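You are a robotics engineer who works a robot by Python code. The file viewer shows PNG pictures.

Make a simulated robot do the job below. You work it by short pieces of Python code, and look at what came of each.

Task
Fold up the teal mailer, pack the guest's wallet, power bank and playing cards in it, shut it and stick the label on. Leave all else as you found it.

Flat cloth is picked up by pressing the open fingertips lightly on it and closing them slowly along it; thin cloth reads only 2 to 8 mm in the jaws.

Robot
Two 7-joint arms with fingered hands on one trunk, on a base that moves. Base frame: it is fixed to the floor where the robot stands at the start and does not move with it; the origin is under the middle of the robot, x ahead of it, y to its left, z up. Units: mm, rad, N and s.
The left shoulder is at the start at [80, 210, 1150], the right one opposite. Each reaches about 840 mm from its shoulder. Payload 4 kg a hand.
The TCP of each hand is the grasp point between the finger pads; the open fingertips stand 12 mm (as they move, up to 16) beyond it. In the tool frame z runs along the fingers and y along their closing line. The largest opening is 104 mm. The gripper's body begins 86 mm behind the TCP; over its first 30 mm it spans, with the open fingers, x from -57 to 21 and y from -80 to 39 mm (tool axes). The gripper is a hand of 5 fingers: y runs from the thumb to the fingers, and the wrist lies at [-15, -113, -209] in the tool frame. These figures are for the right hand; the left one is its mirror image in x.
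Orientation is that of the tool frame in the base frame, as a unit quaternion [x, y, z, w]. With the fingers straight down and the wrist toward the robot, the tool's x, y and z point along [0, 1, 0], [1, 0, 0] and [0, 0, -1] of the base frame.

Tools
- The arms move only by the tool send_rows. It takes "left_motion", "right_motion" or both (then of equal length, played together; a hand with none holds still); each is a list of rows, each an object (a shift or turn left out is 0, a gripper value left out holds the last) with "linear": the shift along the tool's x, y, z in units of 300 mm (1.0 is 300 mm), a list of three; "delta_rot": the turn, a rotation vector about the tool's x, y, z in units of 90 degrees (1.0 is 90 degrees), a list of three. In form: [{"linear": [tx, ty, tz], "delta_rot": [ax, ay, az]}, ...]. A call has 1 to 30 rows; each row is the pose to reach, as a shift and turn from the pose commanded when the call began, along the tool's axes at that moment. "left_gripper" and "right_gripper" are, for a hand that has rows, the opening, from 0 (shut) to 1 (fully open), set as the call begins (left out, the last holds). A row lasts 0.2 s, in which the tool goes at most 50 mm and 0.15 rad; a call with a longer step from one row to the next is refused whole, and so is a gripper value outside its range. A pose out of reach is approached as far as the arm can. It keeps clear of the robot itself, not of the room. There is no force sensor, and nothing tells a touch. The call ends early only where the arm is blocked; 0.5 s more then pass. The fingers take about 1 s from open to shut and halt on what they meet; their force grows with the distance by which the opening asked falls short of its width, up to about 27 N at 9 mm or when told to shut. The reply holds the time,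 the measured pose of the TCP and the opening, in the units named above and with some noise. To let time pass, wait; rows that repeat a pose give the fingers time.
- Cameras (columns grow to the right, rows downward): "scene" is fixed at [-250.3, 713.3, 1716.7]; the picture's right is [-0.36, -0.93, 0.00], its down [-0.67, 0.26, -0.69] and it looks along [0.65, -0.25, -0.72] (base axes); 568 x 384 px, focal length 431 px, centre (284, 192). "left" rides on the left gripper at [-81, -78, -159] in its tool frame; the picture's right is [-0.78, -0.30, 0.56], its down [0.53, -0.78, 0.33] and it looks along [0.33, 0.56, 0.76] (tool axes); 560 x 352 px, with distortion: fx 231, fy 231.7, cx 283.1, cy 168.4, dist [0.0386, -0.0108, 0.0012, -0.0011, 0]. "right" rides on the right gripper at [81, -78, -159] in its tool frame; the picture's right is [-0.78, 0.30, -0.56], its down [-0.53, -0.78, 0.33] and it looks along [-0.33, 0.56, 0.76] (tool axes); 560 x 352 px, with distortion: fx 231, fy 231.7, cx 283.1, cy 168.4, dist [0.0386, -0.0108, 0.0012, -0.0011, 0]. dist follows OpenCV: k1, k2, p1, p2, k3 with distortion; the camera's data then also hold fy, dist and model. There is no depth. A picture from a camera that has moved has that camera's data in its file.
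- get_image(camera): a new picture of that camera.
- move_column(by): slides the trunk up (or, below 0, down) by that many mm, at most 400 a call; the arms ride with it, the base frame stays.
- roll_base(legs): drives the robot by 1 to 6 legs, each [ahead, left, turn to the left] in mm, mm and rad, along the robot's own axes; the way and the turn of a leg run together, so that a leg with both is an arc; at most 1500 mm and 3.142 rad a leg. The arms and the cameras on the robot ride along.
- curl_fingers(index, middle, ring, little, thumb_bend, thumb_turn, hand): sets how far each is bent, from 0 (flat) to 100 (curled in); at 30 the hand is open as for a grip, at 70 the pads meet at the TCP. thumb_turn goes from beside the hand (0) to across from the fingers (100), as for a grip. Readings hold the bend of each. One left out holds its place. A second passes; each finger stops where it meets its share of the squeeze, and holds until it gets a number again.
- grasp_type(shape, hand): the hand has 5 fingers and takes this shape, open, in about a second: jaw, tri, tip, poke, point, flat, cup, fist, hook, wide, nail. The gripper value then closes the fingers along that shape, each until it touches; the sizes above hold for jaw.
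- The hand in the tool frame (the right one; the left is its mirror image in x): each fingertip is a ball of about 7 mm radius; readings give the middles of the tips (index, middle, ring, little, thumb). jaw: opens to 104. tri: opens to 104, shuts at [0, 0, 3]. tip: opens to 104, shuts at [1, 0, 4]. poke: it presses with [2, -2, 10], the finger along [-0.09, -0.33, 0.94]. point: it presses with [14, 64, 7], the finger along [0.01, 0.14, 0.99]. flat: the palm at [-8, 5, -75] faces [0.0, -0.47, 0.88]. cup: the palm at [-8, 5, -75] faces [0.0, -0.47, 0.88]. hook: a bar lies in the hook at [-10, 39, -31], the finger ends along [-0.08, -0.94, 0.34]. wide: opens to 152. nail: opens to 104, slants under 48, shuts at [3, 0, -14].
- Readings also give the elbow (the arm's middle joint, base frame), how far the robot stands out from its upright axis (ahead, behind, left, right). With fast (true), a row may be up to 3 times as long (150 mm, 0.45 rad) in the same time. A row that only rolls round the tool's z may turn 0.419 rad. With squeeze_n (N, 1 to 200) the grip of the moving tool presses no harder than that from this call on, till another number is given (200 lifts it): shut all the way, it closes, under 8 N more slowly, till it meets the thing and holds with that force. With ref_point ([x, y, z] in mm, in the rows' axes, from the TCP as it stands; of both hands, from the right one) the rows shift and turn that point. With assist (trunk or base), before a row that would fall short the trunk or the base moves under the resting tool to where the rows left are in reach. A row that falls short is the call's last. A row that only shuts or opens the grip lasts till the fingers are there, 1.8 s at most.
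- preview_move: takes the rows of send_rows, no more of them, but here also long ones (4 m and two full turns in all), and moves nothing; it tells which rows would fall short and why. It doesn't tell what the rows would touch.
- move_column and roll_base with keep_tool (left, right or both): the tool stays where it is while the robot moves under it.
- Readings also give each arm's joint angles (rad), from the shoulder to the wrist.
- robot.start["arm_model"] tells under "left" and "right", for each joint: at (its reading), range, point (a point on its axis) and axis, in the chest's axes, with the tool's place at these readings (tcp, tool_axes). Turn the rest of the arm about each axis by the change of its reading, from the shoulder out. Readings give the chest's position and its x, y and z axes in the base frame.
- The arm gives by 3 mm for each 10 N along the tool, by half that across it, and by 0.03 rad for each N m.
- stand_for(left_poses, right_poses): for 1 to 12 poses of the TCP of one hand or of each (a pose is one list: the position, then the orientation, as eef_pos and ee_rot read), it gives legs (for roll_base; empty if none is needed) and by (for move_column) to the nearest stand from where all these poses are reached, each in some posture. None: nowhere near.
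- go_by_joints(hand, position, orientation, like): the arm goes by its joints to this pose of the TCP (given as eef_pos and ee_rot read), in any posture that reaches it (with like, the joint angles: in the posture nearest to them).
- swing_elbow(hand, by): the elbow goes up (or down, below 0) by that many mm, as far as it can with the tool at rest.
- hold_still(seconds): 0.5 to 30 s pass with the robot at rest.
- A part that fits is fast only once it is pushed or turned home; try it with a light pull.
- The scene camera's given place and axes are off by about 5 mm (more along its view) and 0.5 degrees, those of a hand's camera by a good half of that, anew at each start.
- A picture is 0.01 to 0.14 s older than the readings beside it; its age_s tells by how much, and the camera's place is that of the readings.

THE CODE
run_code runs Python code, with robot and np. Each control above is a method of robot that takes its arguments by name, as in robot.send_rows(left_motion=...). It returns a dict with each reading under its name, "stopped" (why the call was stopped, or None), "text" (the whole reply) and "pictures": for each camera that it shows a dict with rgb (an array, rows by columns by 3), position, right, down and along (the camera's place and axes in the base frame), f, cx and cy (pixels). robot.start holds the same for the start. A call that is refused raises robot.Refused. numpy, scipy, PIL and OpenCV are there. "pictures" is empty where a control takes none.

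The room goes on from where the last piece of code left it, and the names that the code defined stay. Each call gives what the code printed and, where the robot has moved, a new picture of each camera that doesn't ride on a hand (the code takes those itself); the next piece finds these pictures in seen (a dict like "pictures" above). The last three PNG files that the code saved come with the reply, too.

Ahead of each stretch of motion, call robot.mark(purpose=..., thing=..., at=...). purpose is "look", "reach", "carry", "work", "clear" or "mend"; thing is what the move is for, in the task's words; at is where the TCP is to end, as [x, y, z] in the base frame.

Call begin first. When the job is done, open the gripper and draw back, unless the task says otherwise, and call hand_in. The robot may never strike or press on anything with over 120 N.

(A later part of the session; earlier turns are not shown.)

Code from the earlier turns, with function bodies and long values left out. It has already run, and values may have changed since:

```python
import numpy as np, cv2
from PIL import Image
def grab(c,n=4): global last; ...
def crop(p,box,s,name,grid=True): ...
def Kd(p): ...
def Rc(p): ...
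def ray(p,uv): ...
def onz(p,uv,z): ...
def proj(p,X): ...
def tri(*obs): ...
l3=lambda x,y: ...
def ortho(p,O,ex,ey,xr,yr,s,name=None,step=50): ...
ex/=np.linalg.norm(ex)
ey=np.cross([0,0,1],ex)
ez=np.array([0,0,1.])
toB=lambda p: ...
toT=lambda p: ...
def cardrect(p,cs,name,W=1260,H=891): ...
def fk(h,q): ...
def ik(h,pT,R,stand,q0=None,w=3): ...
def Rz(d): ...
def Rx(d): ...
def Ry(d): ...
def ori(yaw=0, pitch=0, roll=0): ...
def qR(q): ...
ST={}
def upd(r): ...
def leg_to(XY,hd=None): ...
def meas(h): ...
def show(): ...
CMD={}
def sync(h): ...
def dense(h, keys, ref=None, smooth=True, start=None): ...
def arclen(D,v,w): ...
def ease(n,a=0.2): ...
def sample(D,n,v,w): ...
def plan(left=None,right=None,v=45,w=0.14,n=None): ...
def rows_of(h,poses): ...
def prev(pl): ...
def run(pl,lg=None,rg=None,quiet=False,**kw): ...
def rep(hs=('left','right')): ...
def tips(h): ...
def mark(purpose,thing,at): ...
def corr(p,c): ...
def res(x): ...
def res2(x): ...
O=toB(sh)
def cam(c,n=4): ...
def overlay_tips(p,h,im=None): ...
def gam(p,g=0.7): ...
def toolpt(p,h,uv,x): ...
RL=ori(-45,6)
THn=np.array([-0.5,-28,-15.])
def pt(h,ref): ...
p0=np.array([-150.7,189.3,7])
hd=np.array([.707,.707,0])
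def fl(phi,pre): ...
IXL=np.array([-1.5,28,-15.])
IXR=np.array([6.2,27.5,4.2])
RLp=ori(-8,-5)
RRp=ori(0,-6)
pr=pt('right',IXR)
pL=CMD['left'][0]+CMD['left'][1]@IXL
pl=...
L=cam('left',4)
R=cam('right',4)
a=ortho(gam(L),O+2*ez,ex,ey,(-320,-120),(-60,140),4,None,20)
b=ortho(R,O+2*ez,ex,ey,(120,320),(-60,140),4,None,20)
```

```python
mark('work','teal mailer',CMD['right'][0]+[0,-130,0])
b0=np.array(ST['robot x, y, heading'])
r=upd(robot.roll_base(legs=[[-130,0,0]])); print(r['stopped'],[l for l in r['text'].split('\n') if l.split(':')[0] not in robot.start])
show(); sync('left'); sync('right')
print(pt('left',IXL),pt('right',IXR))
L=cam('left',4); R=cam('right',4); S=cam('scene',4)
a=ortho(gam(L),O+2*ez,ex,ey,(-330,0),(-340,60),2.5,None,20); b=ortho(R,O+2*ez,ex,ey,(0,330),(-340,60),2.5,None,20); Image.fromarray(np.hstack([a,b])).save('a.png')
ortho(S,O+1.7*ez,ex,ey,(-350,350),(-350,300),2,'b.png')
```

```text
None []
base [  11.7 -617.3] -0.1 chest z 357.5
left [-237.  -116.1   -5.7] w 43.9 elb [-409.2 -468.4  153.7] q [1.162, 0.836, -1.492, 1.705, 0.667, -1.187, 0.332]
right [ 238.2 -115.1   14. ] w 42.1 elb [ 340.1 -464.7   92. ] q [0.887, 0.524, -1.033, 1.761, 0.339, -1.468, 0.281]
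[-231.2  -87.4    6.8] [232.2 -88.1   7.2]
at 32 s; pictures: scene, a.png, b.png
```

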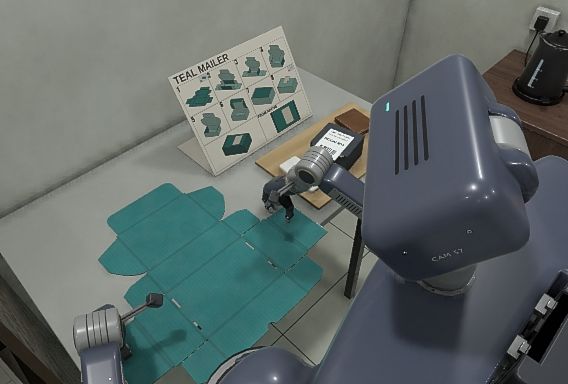

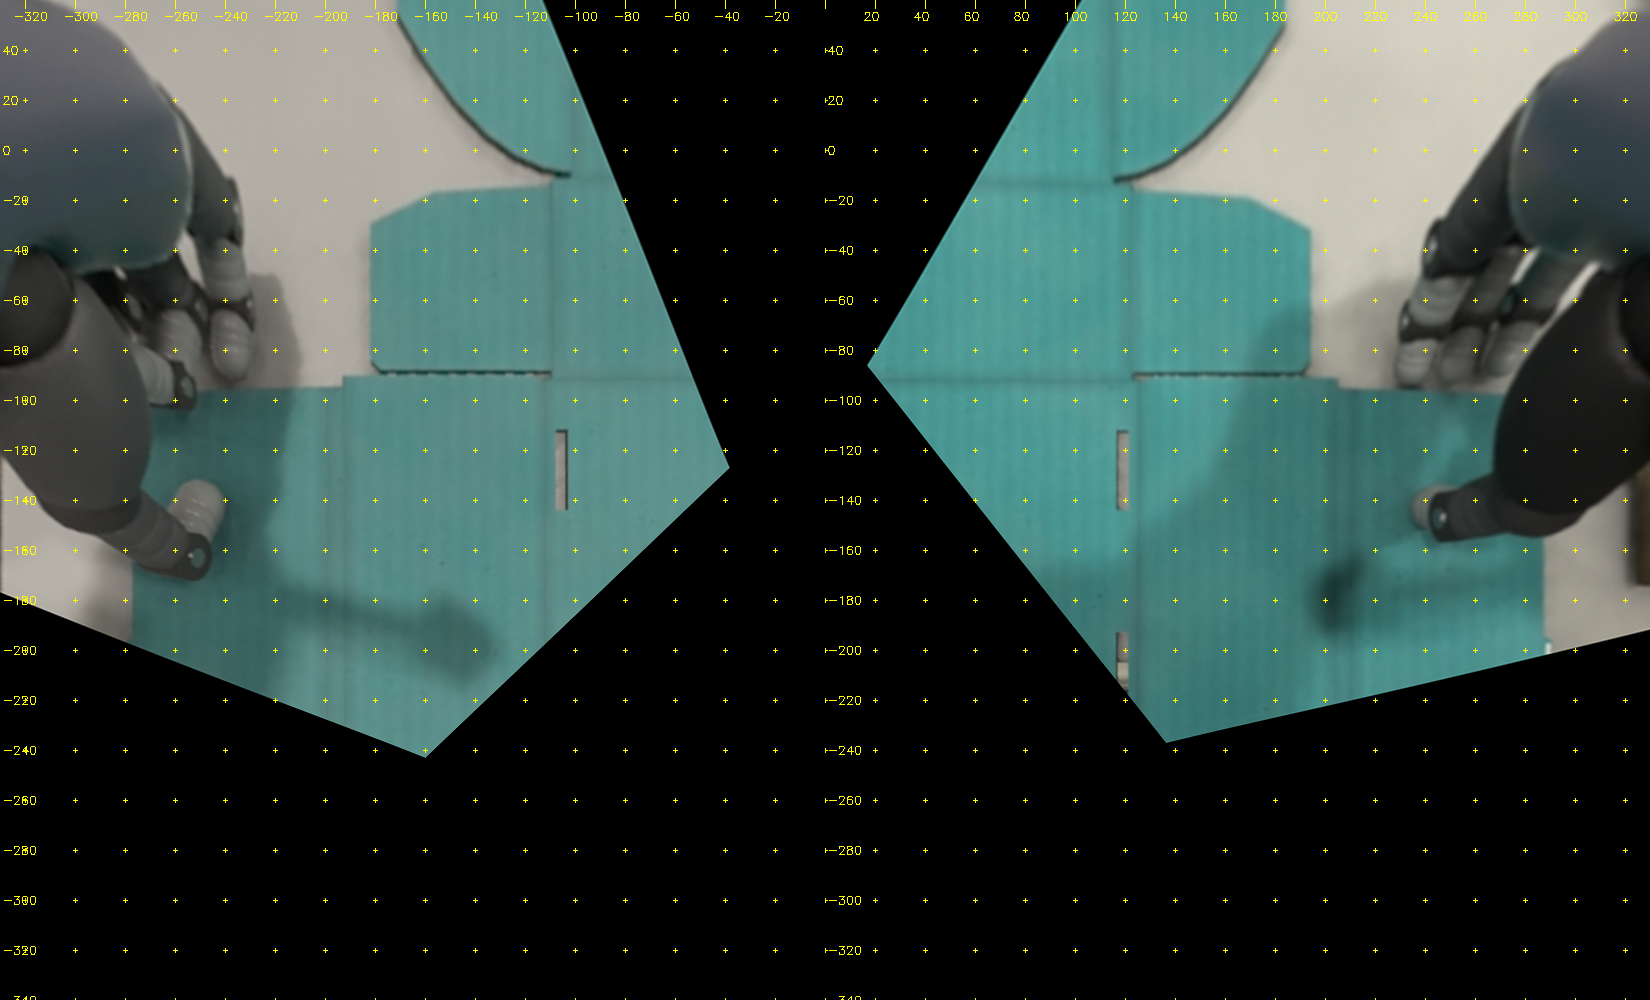

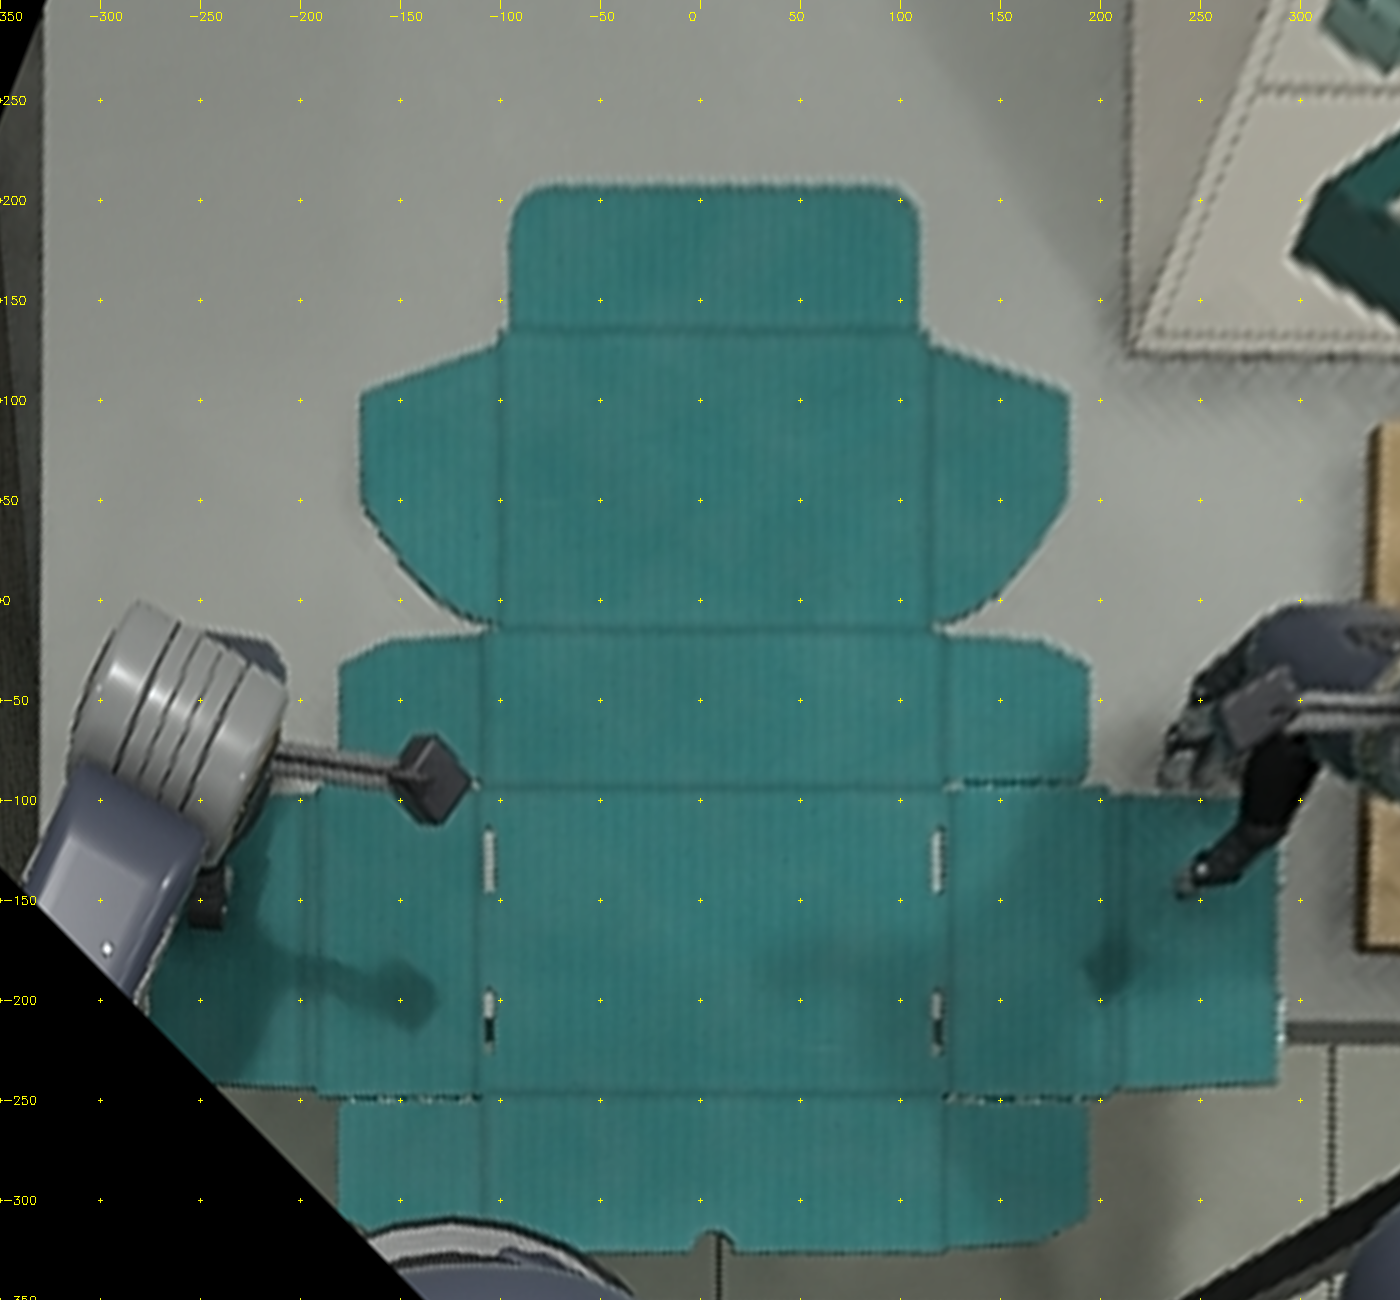

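```python
YE=-209.
BX=dict(x=6.5,y=-169.,yaw=0.,tilt=0.,F=0,K=0,eFL=0,eFR=0,eKL=0,eKR=0,lid=0,dL=0,dR=0,tuck=0,oL=0,oR=0,sL=0,sR=0,iL=0,iR=0)
def Hm(R=np.eye(3),t=(0,0,0)):
    M=np.eye(4); M[:3,:3]=R; M[:3,3]=t; return M
def frames(b):
    E=Hm(t=(0,YE,0))@Hm(Rx(b['tilt']))@Hm(t=(0,-YE,0))
    B=E@Hm(Rz(b['yaw']),(b['x'],b['y'],1.5)); F={'floor':B}
    F['F']=B@Hm(Rz(180))@Hm(Rx(b['F']),(0,76.5,0)); F['K']=B@Hm(Rx(b['K']),(0,76.5,0))
    F['eFL']=F['F']@Hm(Ry(-b['eFL']),(115,0,0)); F['eFR']=F['F']@Hm(Ry(b['eFR']),(-115,0,0))
    F['eKR']=F['K']@Hm(Ry(-b['eKR']),(115,0,0)); F['eKL']=F['K']@Hm(Ry(b['eKL']),(-115,0,0))
    F['lid']=F['K']@Hm(Rx(b['lid']),(0,79,0)); F['tuck']=F['lid']@Hm(Rx(b['tuck']),(0,149,0))
    F['dR']=F['lid']@Hm(Ry(-b['dR']),(107.5,0,0)); F['dL']=F['lid']@Hm(Ry(b['dL']),(-107.5,0,0))
    for s,a in(('R',-90),('L',90)):
        F['o'+s]=B@Hm(Rz(a))@Hm(Rx(b['o'+s]),(0,118,0)); F['s'+s]=F['o'+s]@Hm(Rx(b['s'+s]),(0,79.5,0)); F['i'+s]=F['s'+s]@Hm(Rx(b['i'+s]),(0,6.5,0))
    return F
ear=np.array([(0,3),(69,3),(72,6),(72,62),(48,73),(0,75.5)]); dfl=np.array([(0,2),(12,4),(24,10),(38,22),(52,37),(70,63),(70,117),(0,141)])
mx=np.array([-1,1])
SH={'floor':[(-118,-76.5),(118,-76.5),(118,76.5),(-118,76.5)],'F':[(-115,0),(115,0),(115,79),(-115,79)],'K':[(-115,0),(115,0),(115,79),(-115,79)],
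'eFL':ear,'eFR':(ear*mx)[::-1],'eKR':ear,'eKL':(ear*mx)[::-1],'lid':[(-107.5,0),(107.5,0),(107.5,149),(-107.5,149)],
'tuck':[(-102,0),(102,0),(102,55),(96,67),(84,73),(-84,73),(-96,67),(-102,55)],'dR':dfl,'dL':(dfl*mx)[::-1]}
for s_ in 'LR':
    SH['o'+s_]=[(-78,0),(78,0),(78,79.5),(-78,79.5)]; SH['s'+s_]=[(-74,0),(74,0),(74,6.5),(-74,6.5)]; SH['i'+s_]=[(-74,0),(74,0),(70.5,77),(-70.5,77)]
SH={k:np.array(v,float) for k,v in SH.items()}
def bp(b,name,p): return (frames(b)[name]@np.r_[p,1])[:3]
def polys(b):
    F=frames(b); return {k:(np.c_[SH[k],np.zeros(len(SH[k])),np.ones(len(SH[k]))]@F[k].T)[:,:3] for k in SH}
def pdist(Fm,sh,C):
    q=(C-Fm[:3,3])@Fm[:3,:3]; a=sh; e=np.roll(sh,-1,0)-a
    d=q[:,None,:2]-a[None]; t=np.clip((d*e).sum(2)/(e*e).sum(1),0,1); de=np.linalg.norm(d-t[...,None]*e,axis=2).min(1)
    ins=((e[None,:,0]*d[...,1]-e[None,:,1]*d[...,0])>=0).all(1); de[ins]=0
    return np.hypot(de,q[:,2])-1,q[:,2]
FB={0:[(62,-52),(86,-35),(106,-19)],30:[(49,-34),(55,-15),(59,3)],54:[(37,-31),(32,-14),(27.6,4)],70:[(24,-29),(14,-12),(7,4)],93:[(27,-36),(1,-37),(-4,-48)]}
def fing(b):
    if b=='n': return np.array([(54,-44),(40,-28),(28,-15)],float)
    ks=sorted(FB); A=np.array([FB[k] for k in ks],float); return np.array([[np.interp(b,ks,A[:,i,j]) for j in range(2)] for i in range(3)])
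TB={'o':[(-45,-55),(-55,-22),(-60,2)],'h':[(-32,-55),(-35,-22),(-28.5,2.7)],'c':[(-24,-54),(-20,-20),(-8,3)],'n':[(-46,-62),(-52,-31),(-28,-15)],'w':[(-55,-65),(-72,-38),(-84,-14)]}
def handS(h,bends=(30,30,30,30),th='o'):
    S=[]
    def cap(a,b,ra,rb,nm):
        a=np.array(a,float);b=np.array(b,float); n=max(2,int(np.linalg.norm(a-b)/(0.7*min(ra,rb)))+1)
        for t in np.linspace(0,1,n): S.append((*(a+(b-a)*t),ra+(rb-ra)*t,nm))
    for nm,xm,xt,dz,b in zip(('index','middle','ring','little'),(-9,9,27,44),(-4,11,27,43),(0,0,-4,-18),bends):
        J=fing(b); m=(xm,24,-73+dz*0.5); f=dz if (b=='n' or b<80) else dz*0.6
        pts=[m]+[(xm+(xt-xm)*k,j[0],j[1]+f*k) for k,j in zip((.55,.8,1),J)]
        for (a,b_),(ra,rb),sf in zip(zip(pts[:-1],pts[1:]),((13,10),(10,8.5),(8.5,7.5)),('1','2','3')): cap(a,b_,ra,rb,nm+sf)
        cap(m,(xm*.6+5,-45,-125),15,20,'palm')
    T_=[(0,*p) for p in TB[th]]
    cap((0,-25,-88),(0,T_[0][1]*.6,-62),16,20,'thenar'); cap(T_[0],T_[1],12,10,'thumb2'); cap(T_[1],T_[2],10,8,'thumb3')
    cap((15,-60,-140),(15,-95,-185),35,42,'flange'); S.append((15,-113,-209,60,'wrist'))
    cap((-10,-85,-170),(-80,-85,-170),10,10,'stalk'); S.append((-87,-87,-172,24,'camera'))
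    A=np.array([s[:4] for s in S],float)
    if h=='right': A[:,0]*=-1
    return A,np.array([s[4] for s in S])
def clear(H,p,R,b,skip=(),thr=8,pr=True):
    A,N=H; C=p+A[:,:3]@R.T; F=frames(b); out={}
    for k in SH:
        if k in skip: continue
        d,_=pdist(F[k],SH[k],C); d=d-A[:,3]; i=d.argmin(); out[k]=(d[i],N[i])
    dy=np.maximum(YE-C[:,1],0); dz=np.maximum(C[:,2]-0.5,0)+np.maximum(-25-C[:,2],0); d=np.hypot(dy,dz)-A[:,3]; i=d.argmin(); out['table']=(d[i],N[i])
    d=np.linalg.norm(np.maximum(np.c_[C[:,0]+376,-107-C[:,1],C[:,2]-236],0),axis=1)-A[:,3]; i=d.argmin(); out['shelf']=(d[i],N[i])
    return ' '.join(f'{k}:{v[0]:.0f}({v[1]})' for k,v in out.items() if v[0]<thr) if pr else out
def hh(H1,P1,H2,P2):
    C1=P1[0]+H1[0][:,:3]@P1[1].T; C2=P2[0]+H2[0][:,:3]@P2[1].T
    D=np.linalg.norm(C1[:,None]-C2[None],axis=2)-H1[0][:,3][:,None]-H2[0][:,3][None]; i,j=np.unravel_index(D.argmin(),D.shape); return round(D.min()),H1[1][i],H2[1][j]
def stand():
    c=toT(ST['chest position']); return c
def draw(b,hands,name,s=1.3,cen=(0,-150,110)):
    ims=[]
    for Rv in (np.eye(3),np.array([[1,0,0],[0,0,1],[0,-1,0.]]),np.array([[0,1,0],[0,0,1],[1,0,0.]])):
        im=np.full((700,700 if Rv[0,0] else 560,3),255,np.uint8); W=im.shape[1]
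        f=lambda X:((np.asarray(X)-cen)@Rv.T)[...,:2]*[s,-s]+[W/2,350]
        cv2.line(im,tuple(f([-330,YE,0]).astype(int)),tuple(f([400,YE,0]).astype(int)),(150,150,150),2); cv2.line(im,tuple(f([-330,YE,0]).astype(int)),tuple(f([-330,400,0]).astype(int)),(150,150,150),2)
        for (A,N),(p,R),col in hands:
            for c,r_ in zip(f(p+A[:,:3]@R.T),A[:,3]): cv2.circle(im,tuple(c.astype(int)),int(r_*s),col,1)
        for k,Pq in polys(b).items(): cv2.polylines(im,[f(Pq).astype(np.int32)],True,(0,140,130),2)
        ims.append(im)
    Image.fromarray(np.hstack(ims)).save(name)
def over(p,b,s=3,box=None,g=0.8,names=None,col=(255,60,60)):
    x0,y0,x1,y1=box or (0,0,p['rgb'].shape[1],p['rgb'].shape[0])
    im=cv2.resize(gam(p,g)['rgb'][y0:y1,x0:x1],None,fx=s,fy=s,interpolation=cv2.INTER_CUBIC)
    for k,Pq in polys(b).items():
        if names and k not in names: continue
        for a,c in zip(Pq,np.roll(Pq,-1,0)):
            uv=proj(p,toB(a+np.linspace(0,1,12)[:,None]*(c-a)))
            for u,v in zip(uv[:-1],uv[1:]):
                if u[0]>-900 and v[0]>-900: cv2.line(im,tuple(((u-[x0,y0]+.5)*s).astype(int)),tuple(((v-[x0,y0]+.5)*s).astype(int)),col,1,cv2.LINE_AA)
    return im
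def sv(im,n): Image.fromarray(im).save(n)
sv(over(S,BX,4,(60,130,360,384)),'a.png')
HLo=handS('left',(30,93,93,93),'o'); IXo=np.array([-2,58.5,3.5])
def bb(**k): d=dict(BX); d.update(k); return d
q0=np.array(ST['left_joint angles'])
for th,tl,X,r_,R_ in [(0,15,-160,22,ori(-10,-15,40)),(0,15,-88,32,ori(-10,-15,45)),(30,0,-88,32,ori(-10,-12,45)),(60,0,-88,32,ori(-5,-5,48)),(90,0,-88,32,ori(0,5,50)),(118,0,-88,32,ori(0,15,50))]:
    b=bb(K=th,tilt=tl,dL=0 if X<-150 else 55); tip=bp(b,'lid',(X,r_,-14 if th<45 else -10)); p=tip-R_@IXo
    q0,e,pts=ik('left',p,R_,stand(),q0); print(th,tip,clear(HLo,p,R_,b),'|',q0.round(2).tolist(),round(e),pts[3],pts[5])
    if th==30: draw(b,[(HLo,(p,R_),(200,0,0))],'b.png')
    if th==90: draw(b,[(HLo,(p,R_),(200,0,0))],'c.png')
```

```text
0 [-153.5    4.3   44.2] dL:-8(index2) | [0.25, 1.43, -1.79, 1.29, 0.76, -1.62, 0.83] 0 [-291.8 -253.7  319.9] [ -27.3 -130.6  246.6]
0 [-81.5  14.   46.8] lid:-8(index2) | [-0.05, 1.41, -1.79, 1.03, 0.77, -1.68, 0.82] 0 [-204.6 -239.4  315. ] [  61.5 -123.9  235.5]
30 [-81.5  10.6  44.9] lid:-9(index2) | [-0.01, 1.4, -1.8, 1.11, 0.72, -1.67, 0.86] 0 [-216.1 -240.5  311.2] [  55.  -139.3  229.2]
60 [-81.5 -28.3  92.6] lid:-8(index2) | [-0.02, 1.59, -1.97, 1.36, 0.9, -1.76, 1.09] 0 [-212.3 -237.   373. ] [  61.9 -194.2  257. ]
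90 [-81.5 -82.5 112.5] lid:-10(index2) | [-0.07, 1.71, -2.12, 1.62, 0.98, -1.83, 1.38] 0 [-194.9 -241.1  411.1] [  58.4 -272.3  252. ]
118 [ -81.5 -135.8  104.2] lid:-16(palm) tuck:-1(palm) dL:7(little1) | [-0.16, 1.73, -2.28, 1.88, 0.94, -1.88, 1.69] 0 [-166.2 -244.2  417.9] [  30.9 -356.9  220.6]
at 32 s; pictures: a.png, b.png, c.png
```

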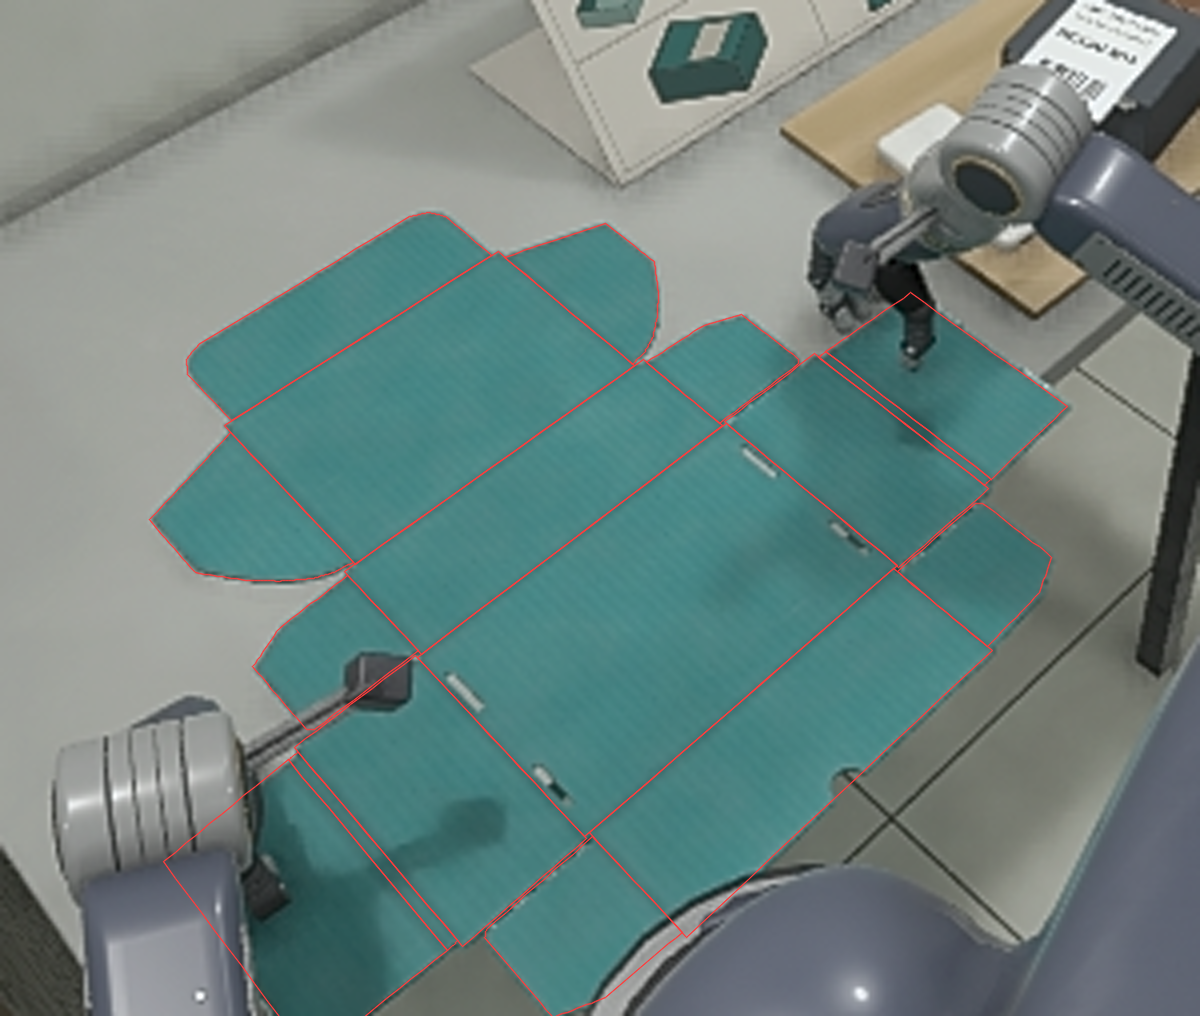

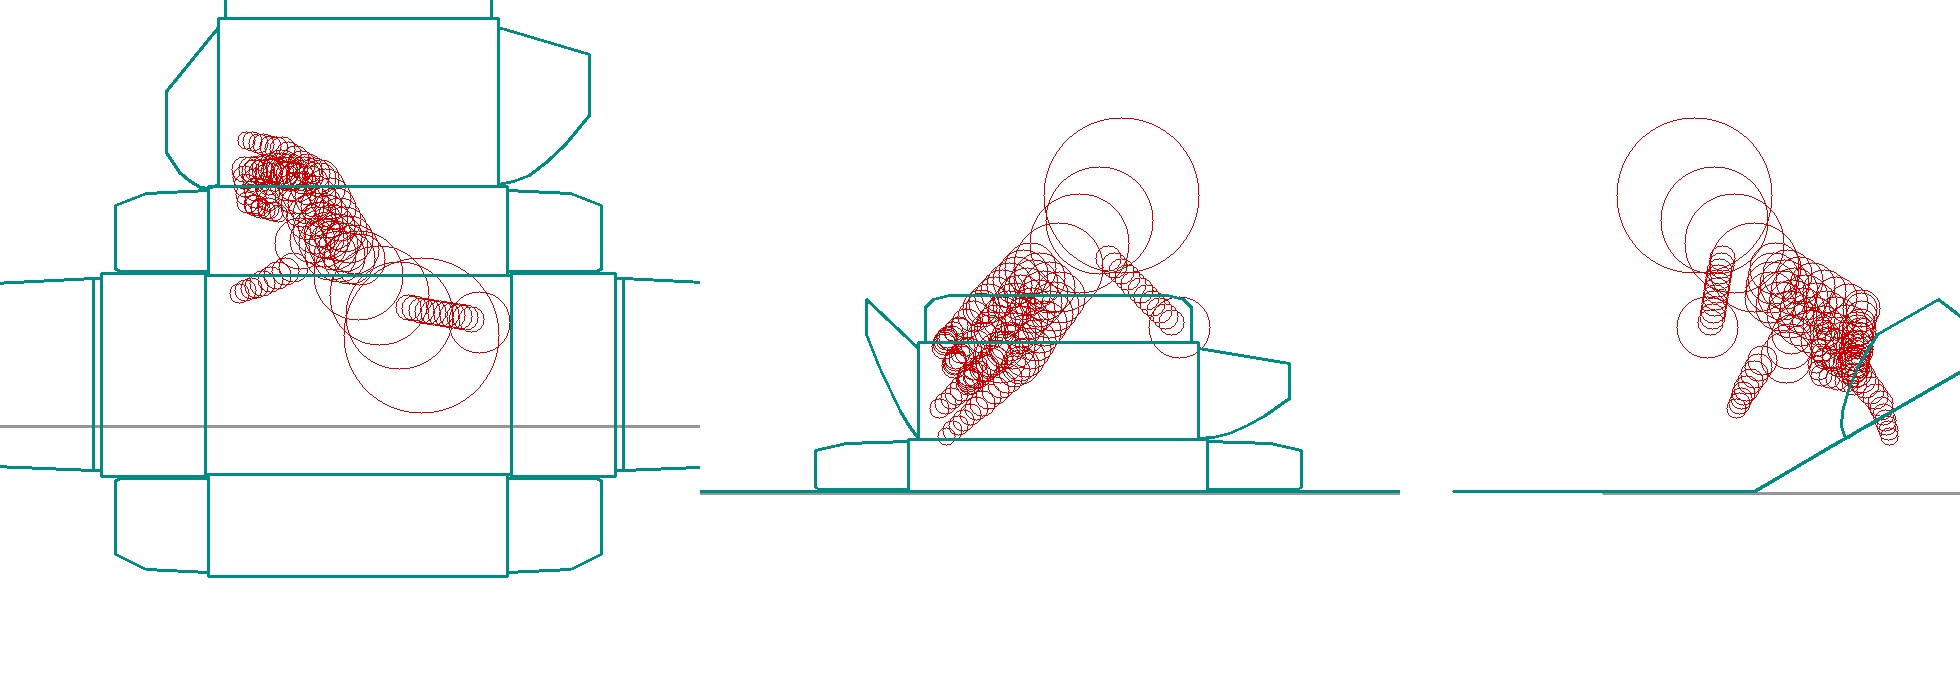

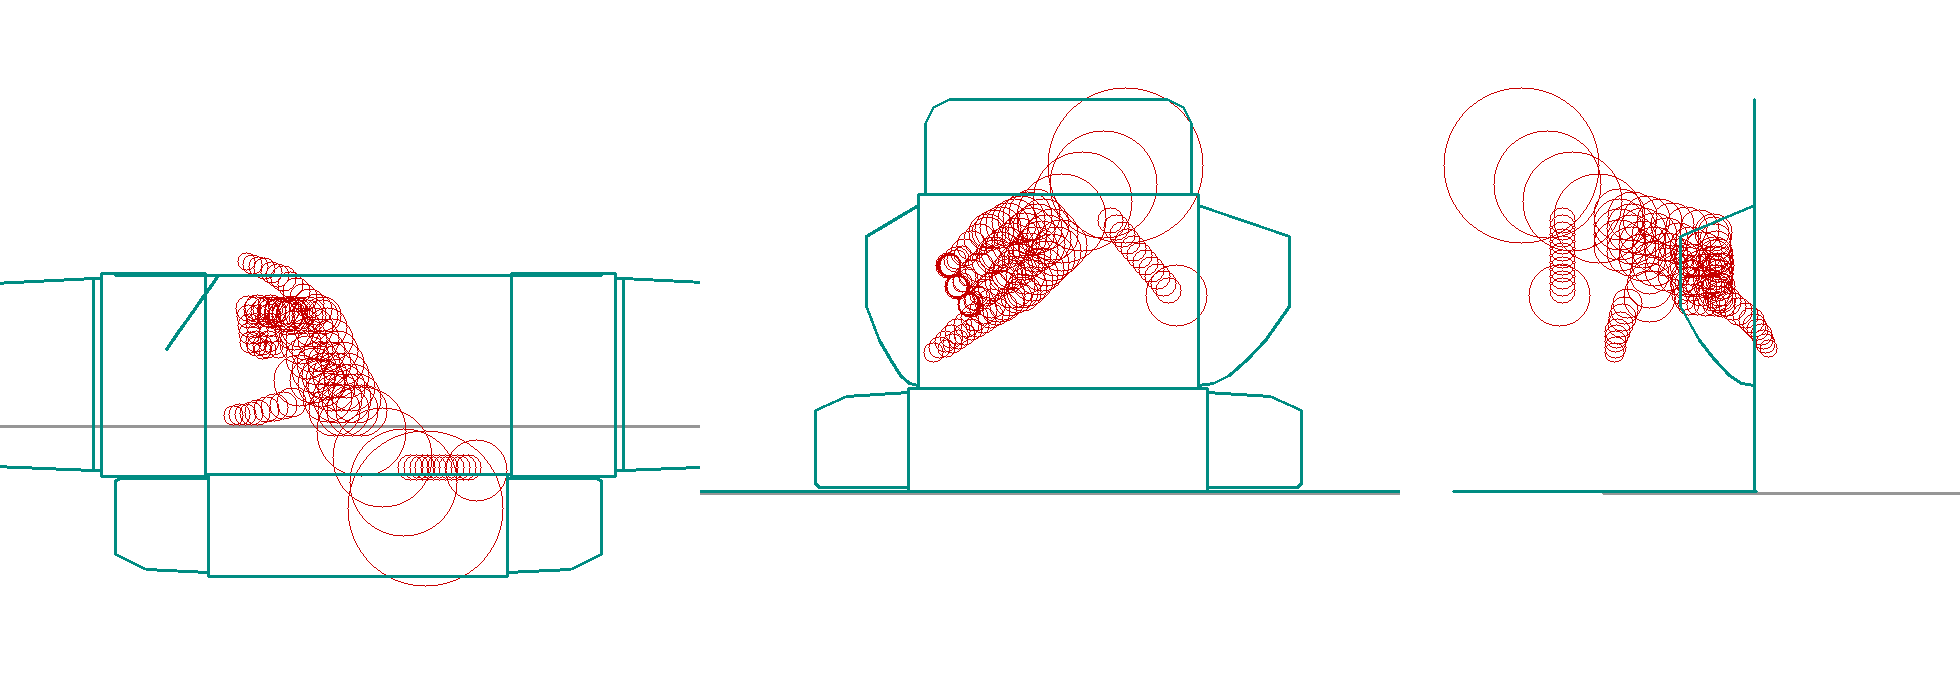

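```python
from scipy.optimize import minimize
def best_ori(h,H,ref,tip,b,a0,contact=(),skip=(),want=10,wprev=0.01,cw=-0.5,other=None):
    A,N=H; F=frames(b)
    def cost(a):
        R=ori(*a); p=tip-R@ref; C=p+A[:,:3]@R.T; c=0
        for k in SH:
            if k in skip: continue
            d=pdist(F[k],SH[k],C)[0]-A[:,3]; w=np.full(len(d),float(want))
            for kk,nm in contact:
                if kk==k: w[np.char.startswith(N,nm)]=cw
            c+=np.maximum(w-d,0).max()**2
        dy=np.maximum(YE-C[:,1],0); dz=np.maximum(C[:,2]-0.5,0)+np.maximum(-25-C[:,2],0); d=np.hypot(dy,dz)-A[:,3]; c+=2*max(5-d.min(),0)**2
        d=np.linalg.norm(np.maximum(np.c_[C[:,0]+376,-107-C[:,1],C[:,2]-236],0),axis=1)-A[:,3]; c+=2*max(30-d.min(),0)**2
        if other is not None: c+=max(25-hh(H,(p,R),*other)[0],0)**2
        return c+wprev*np.sum((a-np.array(a0))**2)
    s=minimize(cost,a0,method='Nelder-Mead',options=dict(initial_simplex=np.array(a0)+np.r_[np.zeros((1,3)),10*np.eye(3)],xatol=.5,fatol=.2))
    return s.x,s.fun
q0=np.array(ST['left_joint angles']); a0=np.array([-10,-15,-58.])
for th,tl,X,r_ in [(0,15,-165,25),(0,15,-125,28),(0,15,-90,32),(15,0,-90,32),(30,0,-90,32),(60,0,-90,32),(90,0,-90,32),(118,0,-90,32)]:
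    b=bb(K=th,tilt=tl,dL=0 if X<-150 else (30 if X<-100 else 55)); tip=bp(b,'lid',(X,r_,-24 if X<-100 else -22 if th<45 else -13))
    a0,c=best_ori('left',HLo,IXo,tip,b,a0,contact=[('lid','index'),('dL','index')],want=6); R_=ori(*a0); p=tip-R_@IXo
    q0,e,pts=ik('left',p,R_,stand(),q0); print(th,a0,tip,clear(HLo,p,R_,b),'|',q0.round(2).tolist(),round(e),pts[3],pts[5])
    if th==15: draw(b,[(HLo,(p,R_),(200,0,0))],'b.png',cen=(-100,-150,110))
    if th==118: draw(b,[(HLo,(p,R_),(200,0,0))],'c.png',cen=(-100,-150,110))
```

```text
0 [ -8.7 -13.5 -23.2] [-158.5    9.8   35.3] dL:2(index2) | [0.8, 1.1, -1.27, 1.22, 1.34, -1.19, 0.22] 0 [-401.3 -365.   217.3] [-288.   -89.   255.7]
0 [ -3.  -10.1 -20.5] [-118.5   12.7   36.1] dL:-9(index1) | [0.75, 1.05, -1.3, 1.38, 1.08, -1.13, 0.55] 0 [-388.2 -361.5  204. ] [-225.  -113.9  254.5]
0 [ 10.8  -3.1 -21.8] [-83.5  16.1  39.1] floor:6(thumb3) K:6(thumb3) eKL:4(little1) lid:-7(index2) dL:-2(ring1) | [0.65, 0.86, -1.26, 1.56, 0.57, -1.16, 1.04] 0 [-349.2 -370.   158.2] [-149.9 -159.6  238.6]
15 [ 36.4  -5.5 -17.5] [-83.5  20.4   9. ] K:6(thumb3) lid:-6(index2) dL:5(ring1) table:2(index3) | [-0.98, 0.79, 1.07, 1.41, -0.73, -1.18, 0.62] 0 [ -17.7 -437.1  139.4] [ -62.3 -151.2  221.5]
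30 [ 37.    6.  -25.3] [-83.5  14.6  37.9] K:6(thumb3) lid:-6(index2) dL:7(index2) | [-0.85, 0.46, 0.57, 1.55, -0.62, -1.16, 1.06] 0 [-102.9 -466.5   81.6] [ -45.3 -198.7  205.7]
60 [ 40.5  10.  -26.8] [-83.5 -25.7  91.1] lid:-7(index2) | [-0.98, 0.43, 0.56, 1.73, -0.77, -1.32, 1.17] 0 [-100.3 -483.9   78.7] [ -22.6 -244.9  243.9]
90 [ 47.1  20.3 -31.8] [-83.5 -79.5 112.5] lid:-7(index2) | [-1.07, 0.31, 0.35, 1.75, -1.08, -1.47, 1.6] 0 [-130.1 -506.4   66.6] [  28.9 -304.   222.3]
118 [ 33.5  44.1 -57. ] [ -83.5 -133.1  105.6] lid:-8(index2) | [-0.62, 0.02, -0.37, 1.66, -1.46, -1.45, 2.45] 0 [-212.1 -542.6   57.5] [  35.5 -379.9  109.4]
at 32 s; pictures: b.png, c.png
```

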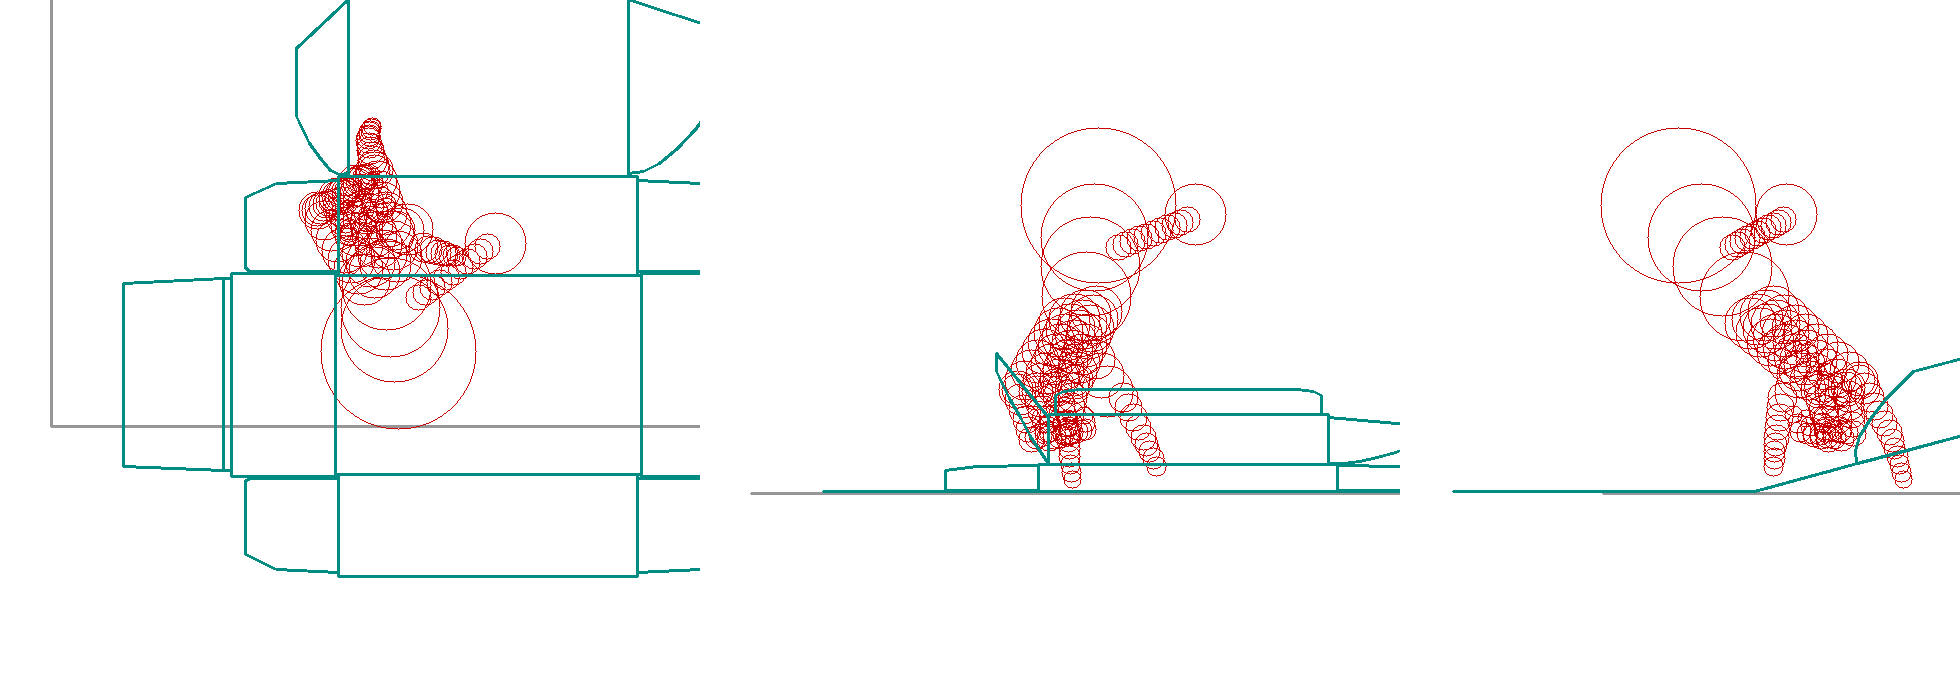

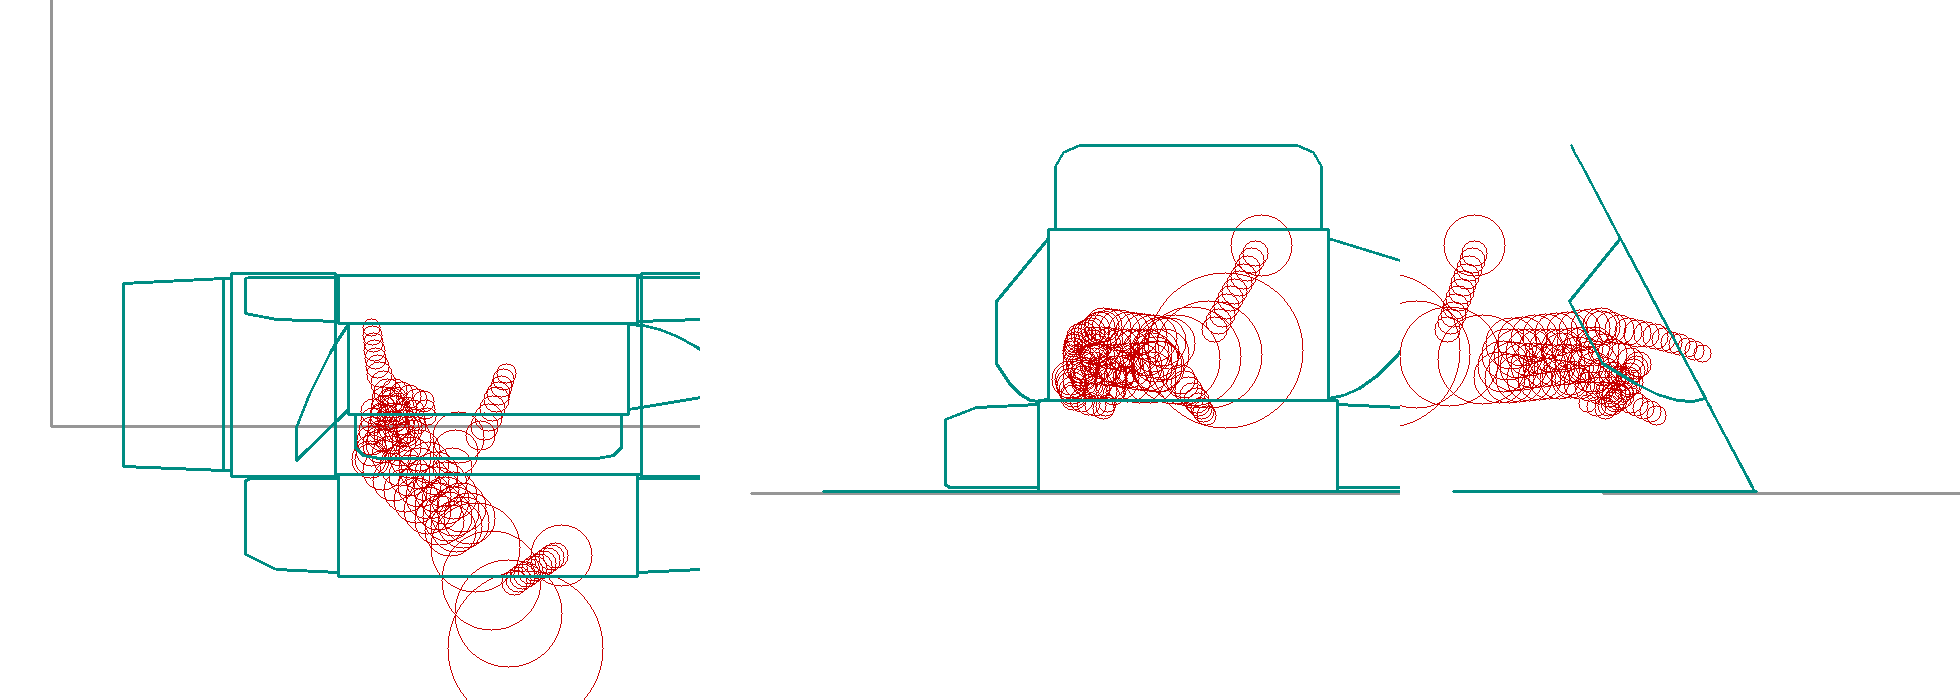

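```python
THo=np.array([0.9,-59.7,2.])
def flap_needed(H,p,R,b,k='dL',lo=0):
    A,N=H; C=p+A[:,:3]@R.T; sel=np.char.startswith(N,'th')
    for a in range(lo,120,3):
        b2=dict(b); b2[k]=a; d,z=pdist(frames(b2)[k],SH[k],C[sel]); 
        if (d-A[sel,3]).min()>-1: return a
    return 120
q0=np.array(ST['left_joint angles'])
seq=[(0,15,-172,22,-20,ori(-42,55)),(0,15,-130,30,-20,ori(-50,55)),(0,15,-88,34,-20,ori(-58,55)),(20,0,-88,34,-18,ori(-60,55)),(40,0,-88,34,-16,Rx(15)@ori(-68,55)),(65,0,-88,34,-15,Rx(32)@ori(-76,55)),(90,0,-88,34,-15,Rx(48)@ori(-85,58)),(118,0,-88,34,-15,Rx(62)@ori(-92,62))]
for th,tl,X,r_,dn,R_ in seq:
    b=bb(K=th,tilt=tl); tip=bp(b,'lid',(X,r_,dn)); p=tip-R_@THo; b['dL']=flap_needed(HLo,p,R_,b)
    q0,e,pts=ik('left',p,R_,stand(),q0); print(th,b['dL'],tip,clear(HLo,p,R_,b,thr=15),'|',q0.round(2).tolist(),round(e),pts[3],pts[5])
    if th==20: draw(b,[(HLo,(p,R_),(200,0,0))],'b.png',cen=(-100,-150,110))
    if th==118: draw(b,[(HLo,(p,R_),(200,0,0))],'c.png',cen=(-100,-150,110))
```

```text
0 0 [-165.5    5.9   38.4] shelf:10(wrist) | [0.17, 0.47, 0.18, 1.15, 1.51, -1.06, -1.54] 0 [-215.1 -418.7   81.9] [-312.4 -136.1  115.5]
0 33 [-123.5   13.6   40.5] dL:0(thumb2) | [0.14, 0.55, 0.12, 1.04, 1.54, -1.12, -1.57] 0 [-215.4 -397.1   92.2] [-288.7 -106.6  117.6]
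0 120 [-81.5  17.5  41.5] lid:-11(thumb2) dL:-9(thumb2) | [0.09, 0.64, 0.09, 0.91, 1.56, -1.18, -1.61] 0 [-212.  -374.8  105. ] [-261.8  -78.5  118.6]
20 120 [-81.5  19.8  23.2] lid:-9(thumb2) dL:-8(thumb2) table:14(thumb3) | [0.09, 0.67, 0.11, 0.8, 1.58, -1.22, -1.69] 0 [-212.4 -365.7  111.1] [-265.1  -69.8  100.3]
40 120 [-81.5   4.3  61.9] lid:-9(thumb3) dL:-9(middle1) | [0.2, 0.65, -0.07, 0.89, 1.75, -1.36, -1.87] 0 [-233.  -374.1  107.4] [-275.8  -76.7  120. ]
65 120 [-81.5 -31.1  97.6] lid:-9(thumb3) dL:-10(middle2) | [0.38, 0.59, -0.34, 1.09, 1.91, -1.45, -2.05] 0 [-261.4 -398.7   98.3] [-282.7 -102.2  144.1]
90 120 [-81.5 -77.5 114.5] lid:-10(thumb2) dL:-12(ring1) | [0.63, 0.57, -0.65, 1.25, 2.03, -1.56, -2.28] 0 [-294.9 -424.2   96.3] [-289.5 -129.5  155.9]
118 120 [ -81.5 -132.3  108.3] lid:-10(little2) tuck:-4(little1) dL:-11(ring1) | [0.9, 0.53, -0.98, 1.4, 2.06, -1.65, -2.52] 0 [-320.9 -461.6   93.6] [-292.5 -167.8  151.6]
at 32 s; pictures: b.png, c.png
```

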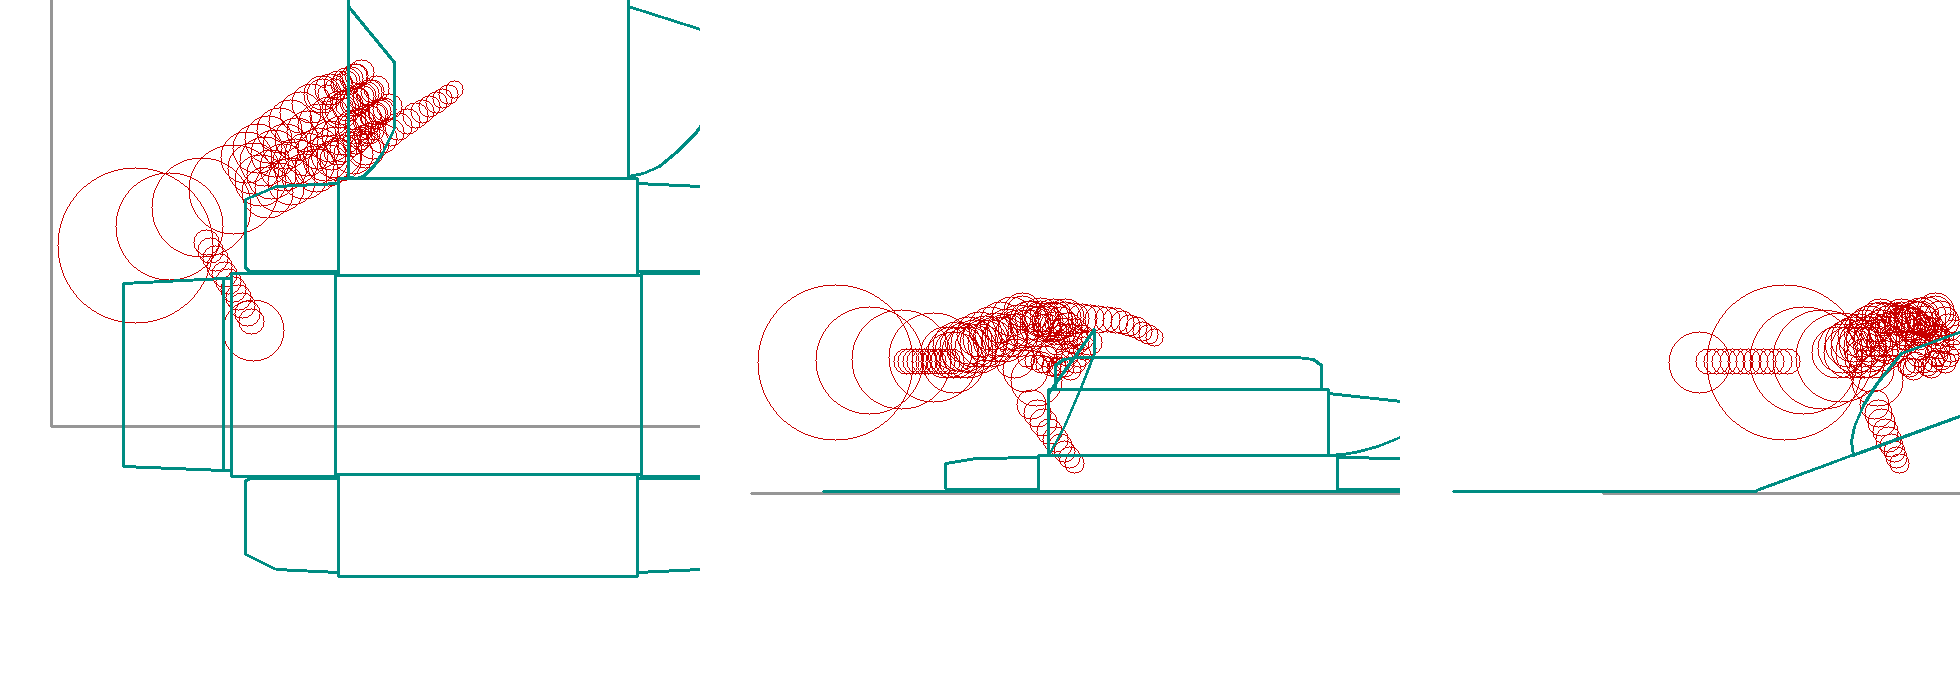

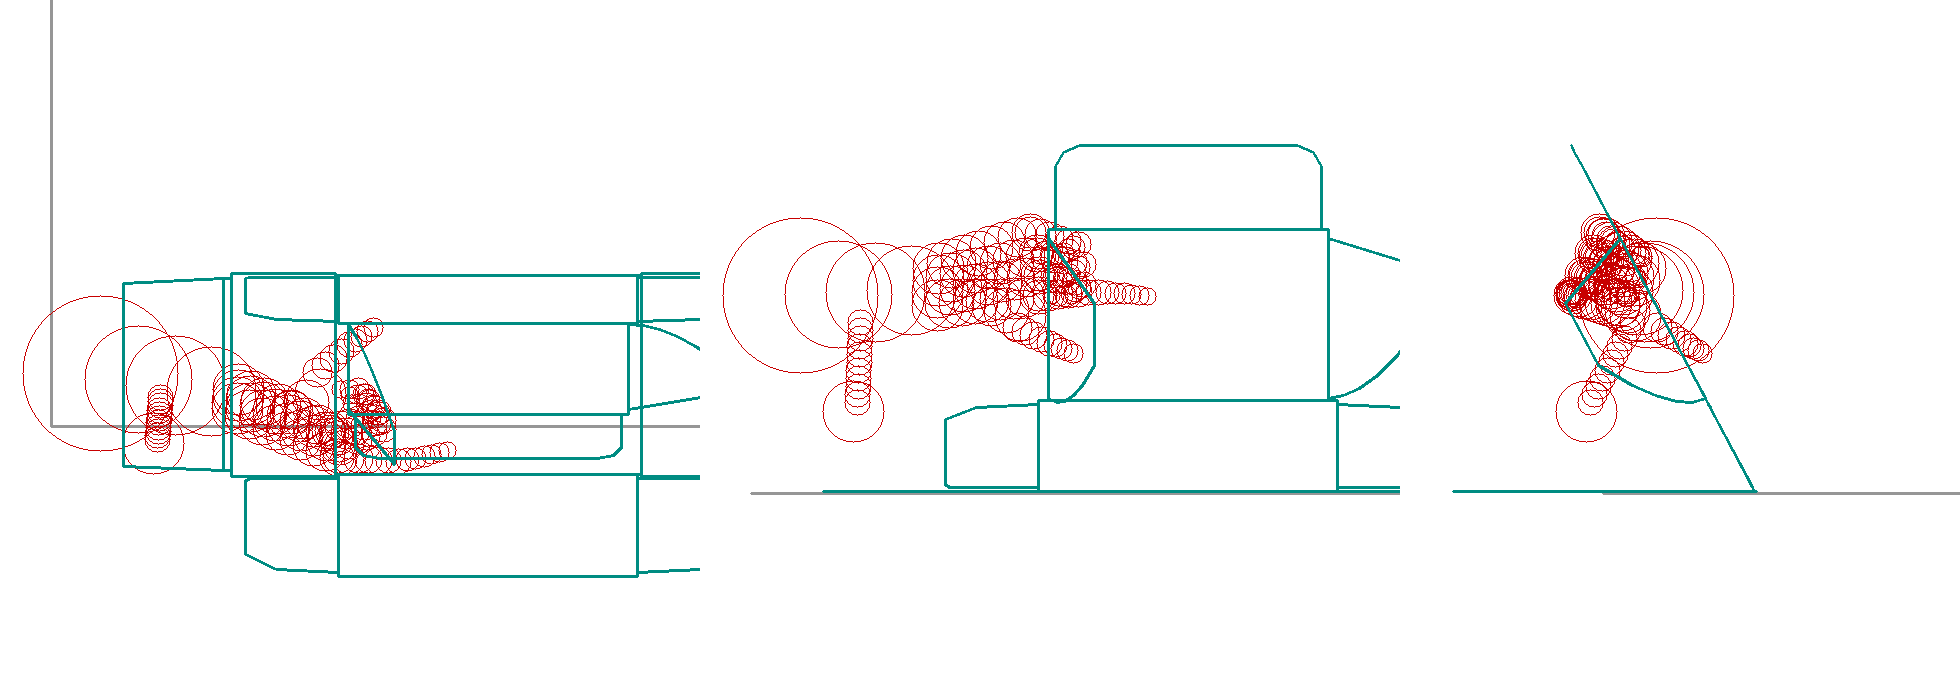

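```python
pl=plan(left=dense('left',[([-228,-80,35],None),([-185,20,130],ori(-8,-8,-10)),([-150,110,160],ori(-5,-10,-15))],ref=IXL),
        right=dense('right',[([230,-108,38],None),([120,-170,50],ori(0,-2)),([22,-204,28],ori(0,0)),([20,-204,12],ori(0,0))]),v=35)
prev(pl)
mark('reach','teal mailer',[20,-204,12])
r=run(pl); print(tips('right'))
```

```text
preview 10 rows: every row is in reach
left fingertips at the last pose, as now bent (base frame): [[498.0, 904.0, 1000.0], [466.0, 914.0, 1034.0], [459.0, 930.0, 1038.0], [455.0, 942.0, 1042.0], [442.0, 887.0, 1011.0]]
right fingertips at the last pose, as now bent (base frame): [[303.0, 634.0, 849.0], [310.0, 619.0, 849.0], [317.0, 605.0, 853.0], [325.0, 591.0, 865.0], [253.0, 605.0, 851.0]]
  >> ["left joints allow a turn about the tool's z of: [0.698, -1.047]", "right joints allow a turn about the tool's z of: [0.524, -4.189]"]
left at [-152.6   78.8  150.1] err [-1.1 -1.   0.1] rot err deg [0.1 0.  0.1] w 43.3 elb [-318.7 -272.1  292. ] q [0.37, 1.38, -1.0, 0.74, 1.17, -1.28, 0.22]
right at [  22.3 -205.8   13.5] err [ 2.3 -1.8  1.5] rot err deg [0.3 0.2 0. ] w 42.6 elb [ 279.3 -436.2   80.5] q [0.34, 0.41, -1.27, 1.91, -0.14, -1.65, 0.95]
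[[  16.6 -177.6   10.3]
 [  33.5 -177.3   10.1]
 [  48.7 -176.7   13.9]
 [  65.  -175.7   25.5]
 [  22.4 -234.4   12.1]]
at 34 s; pictures: scene
```

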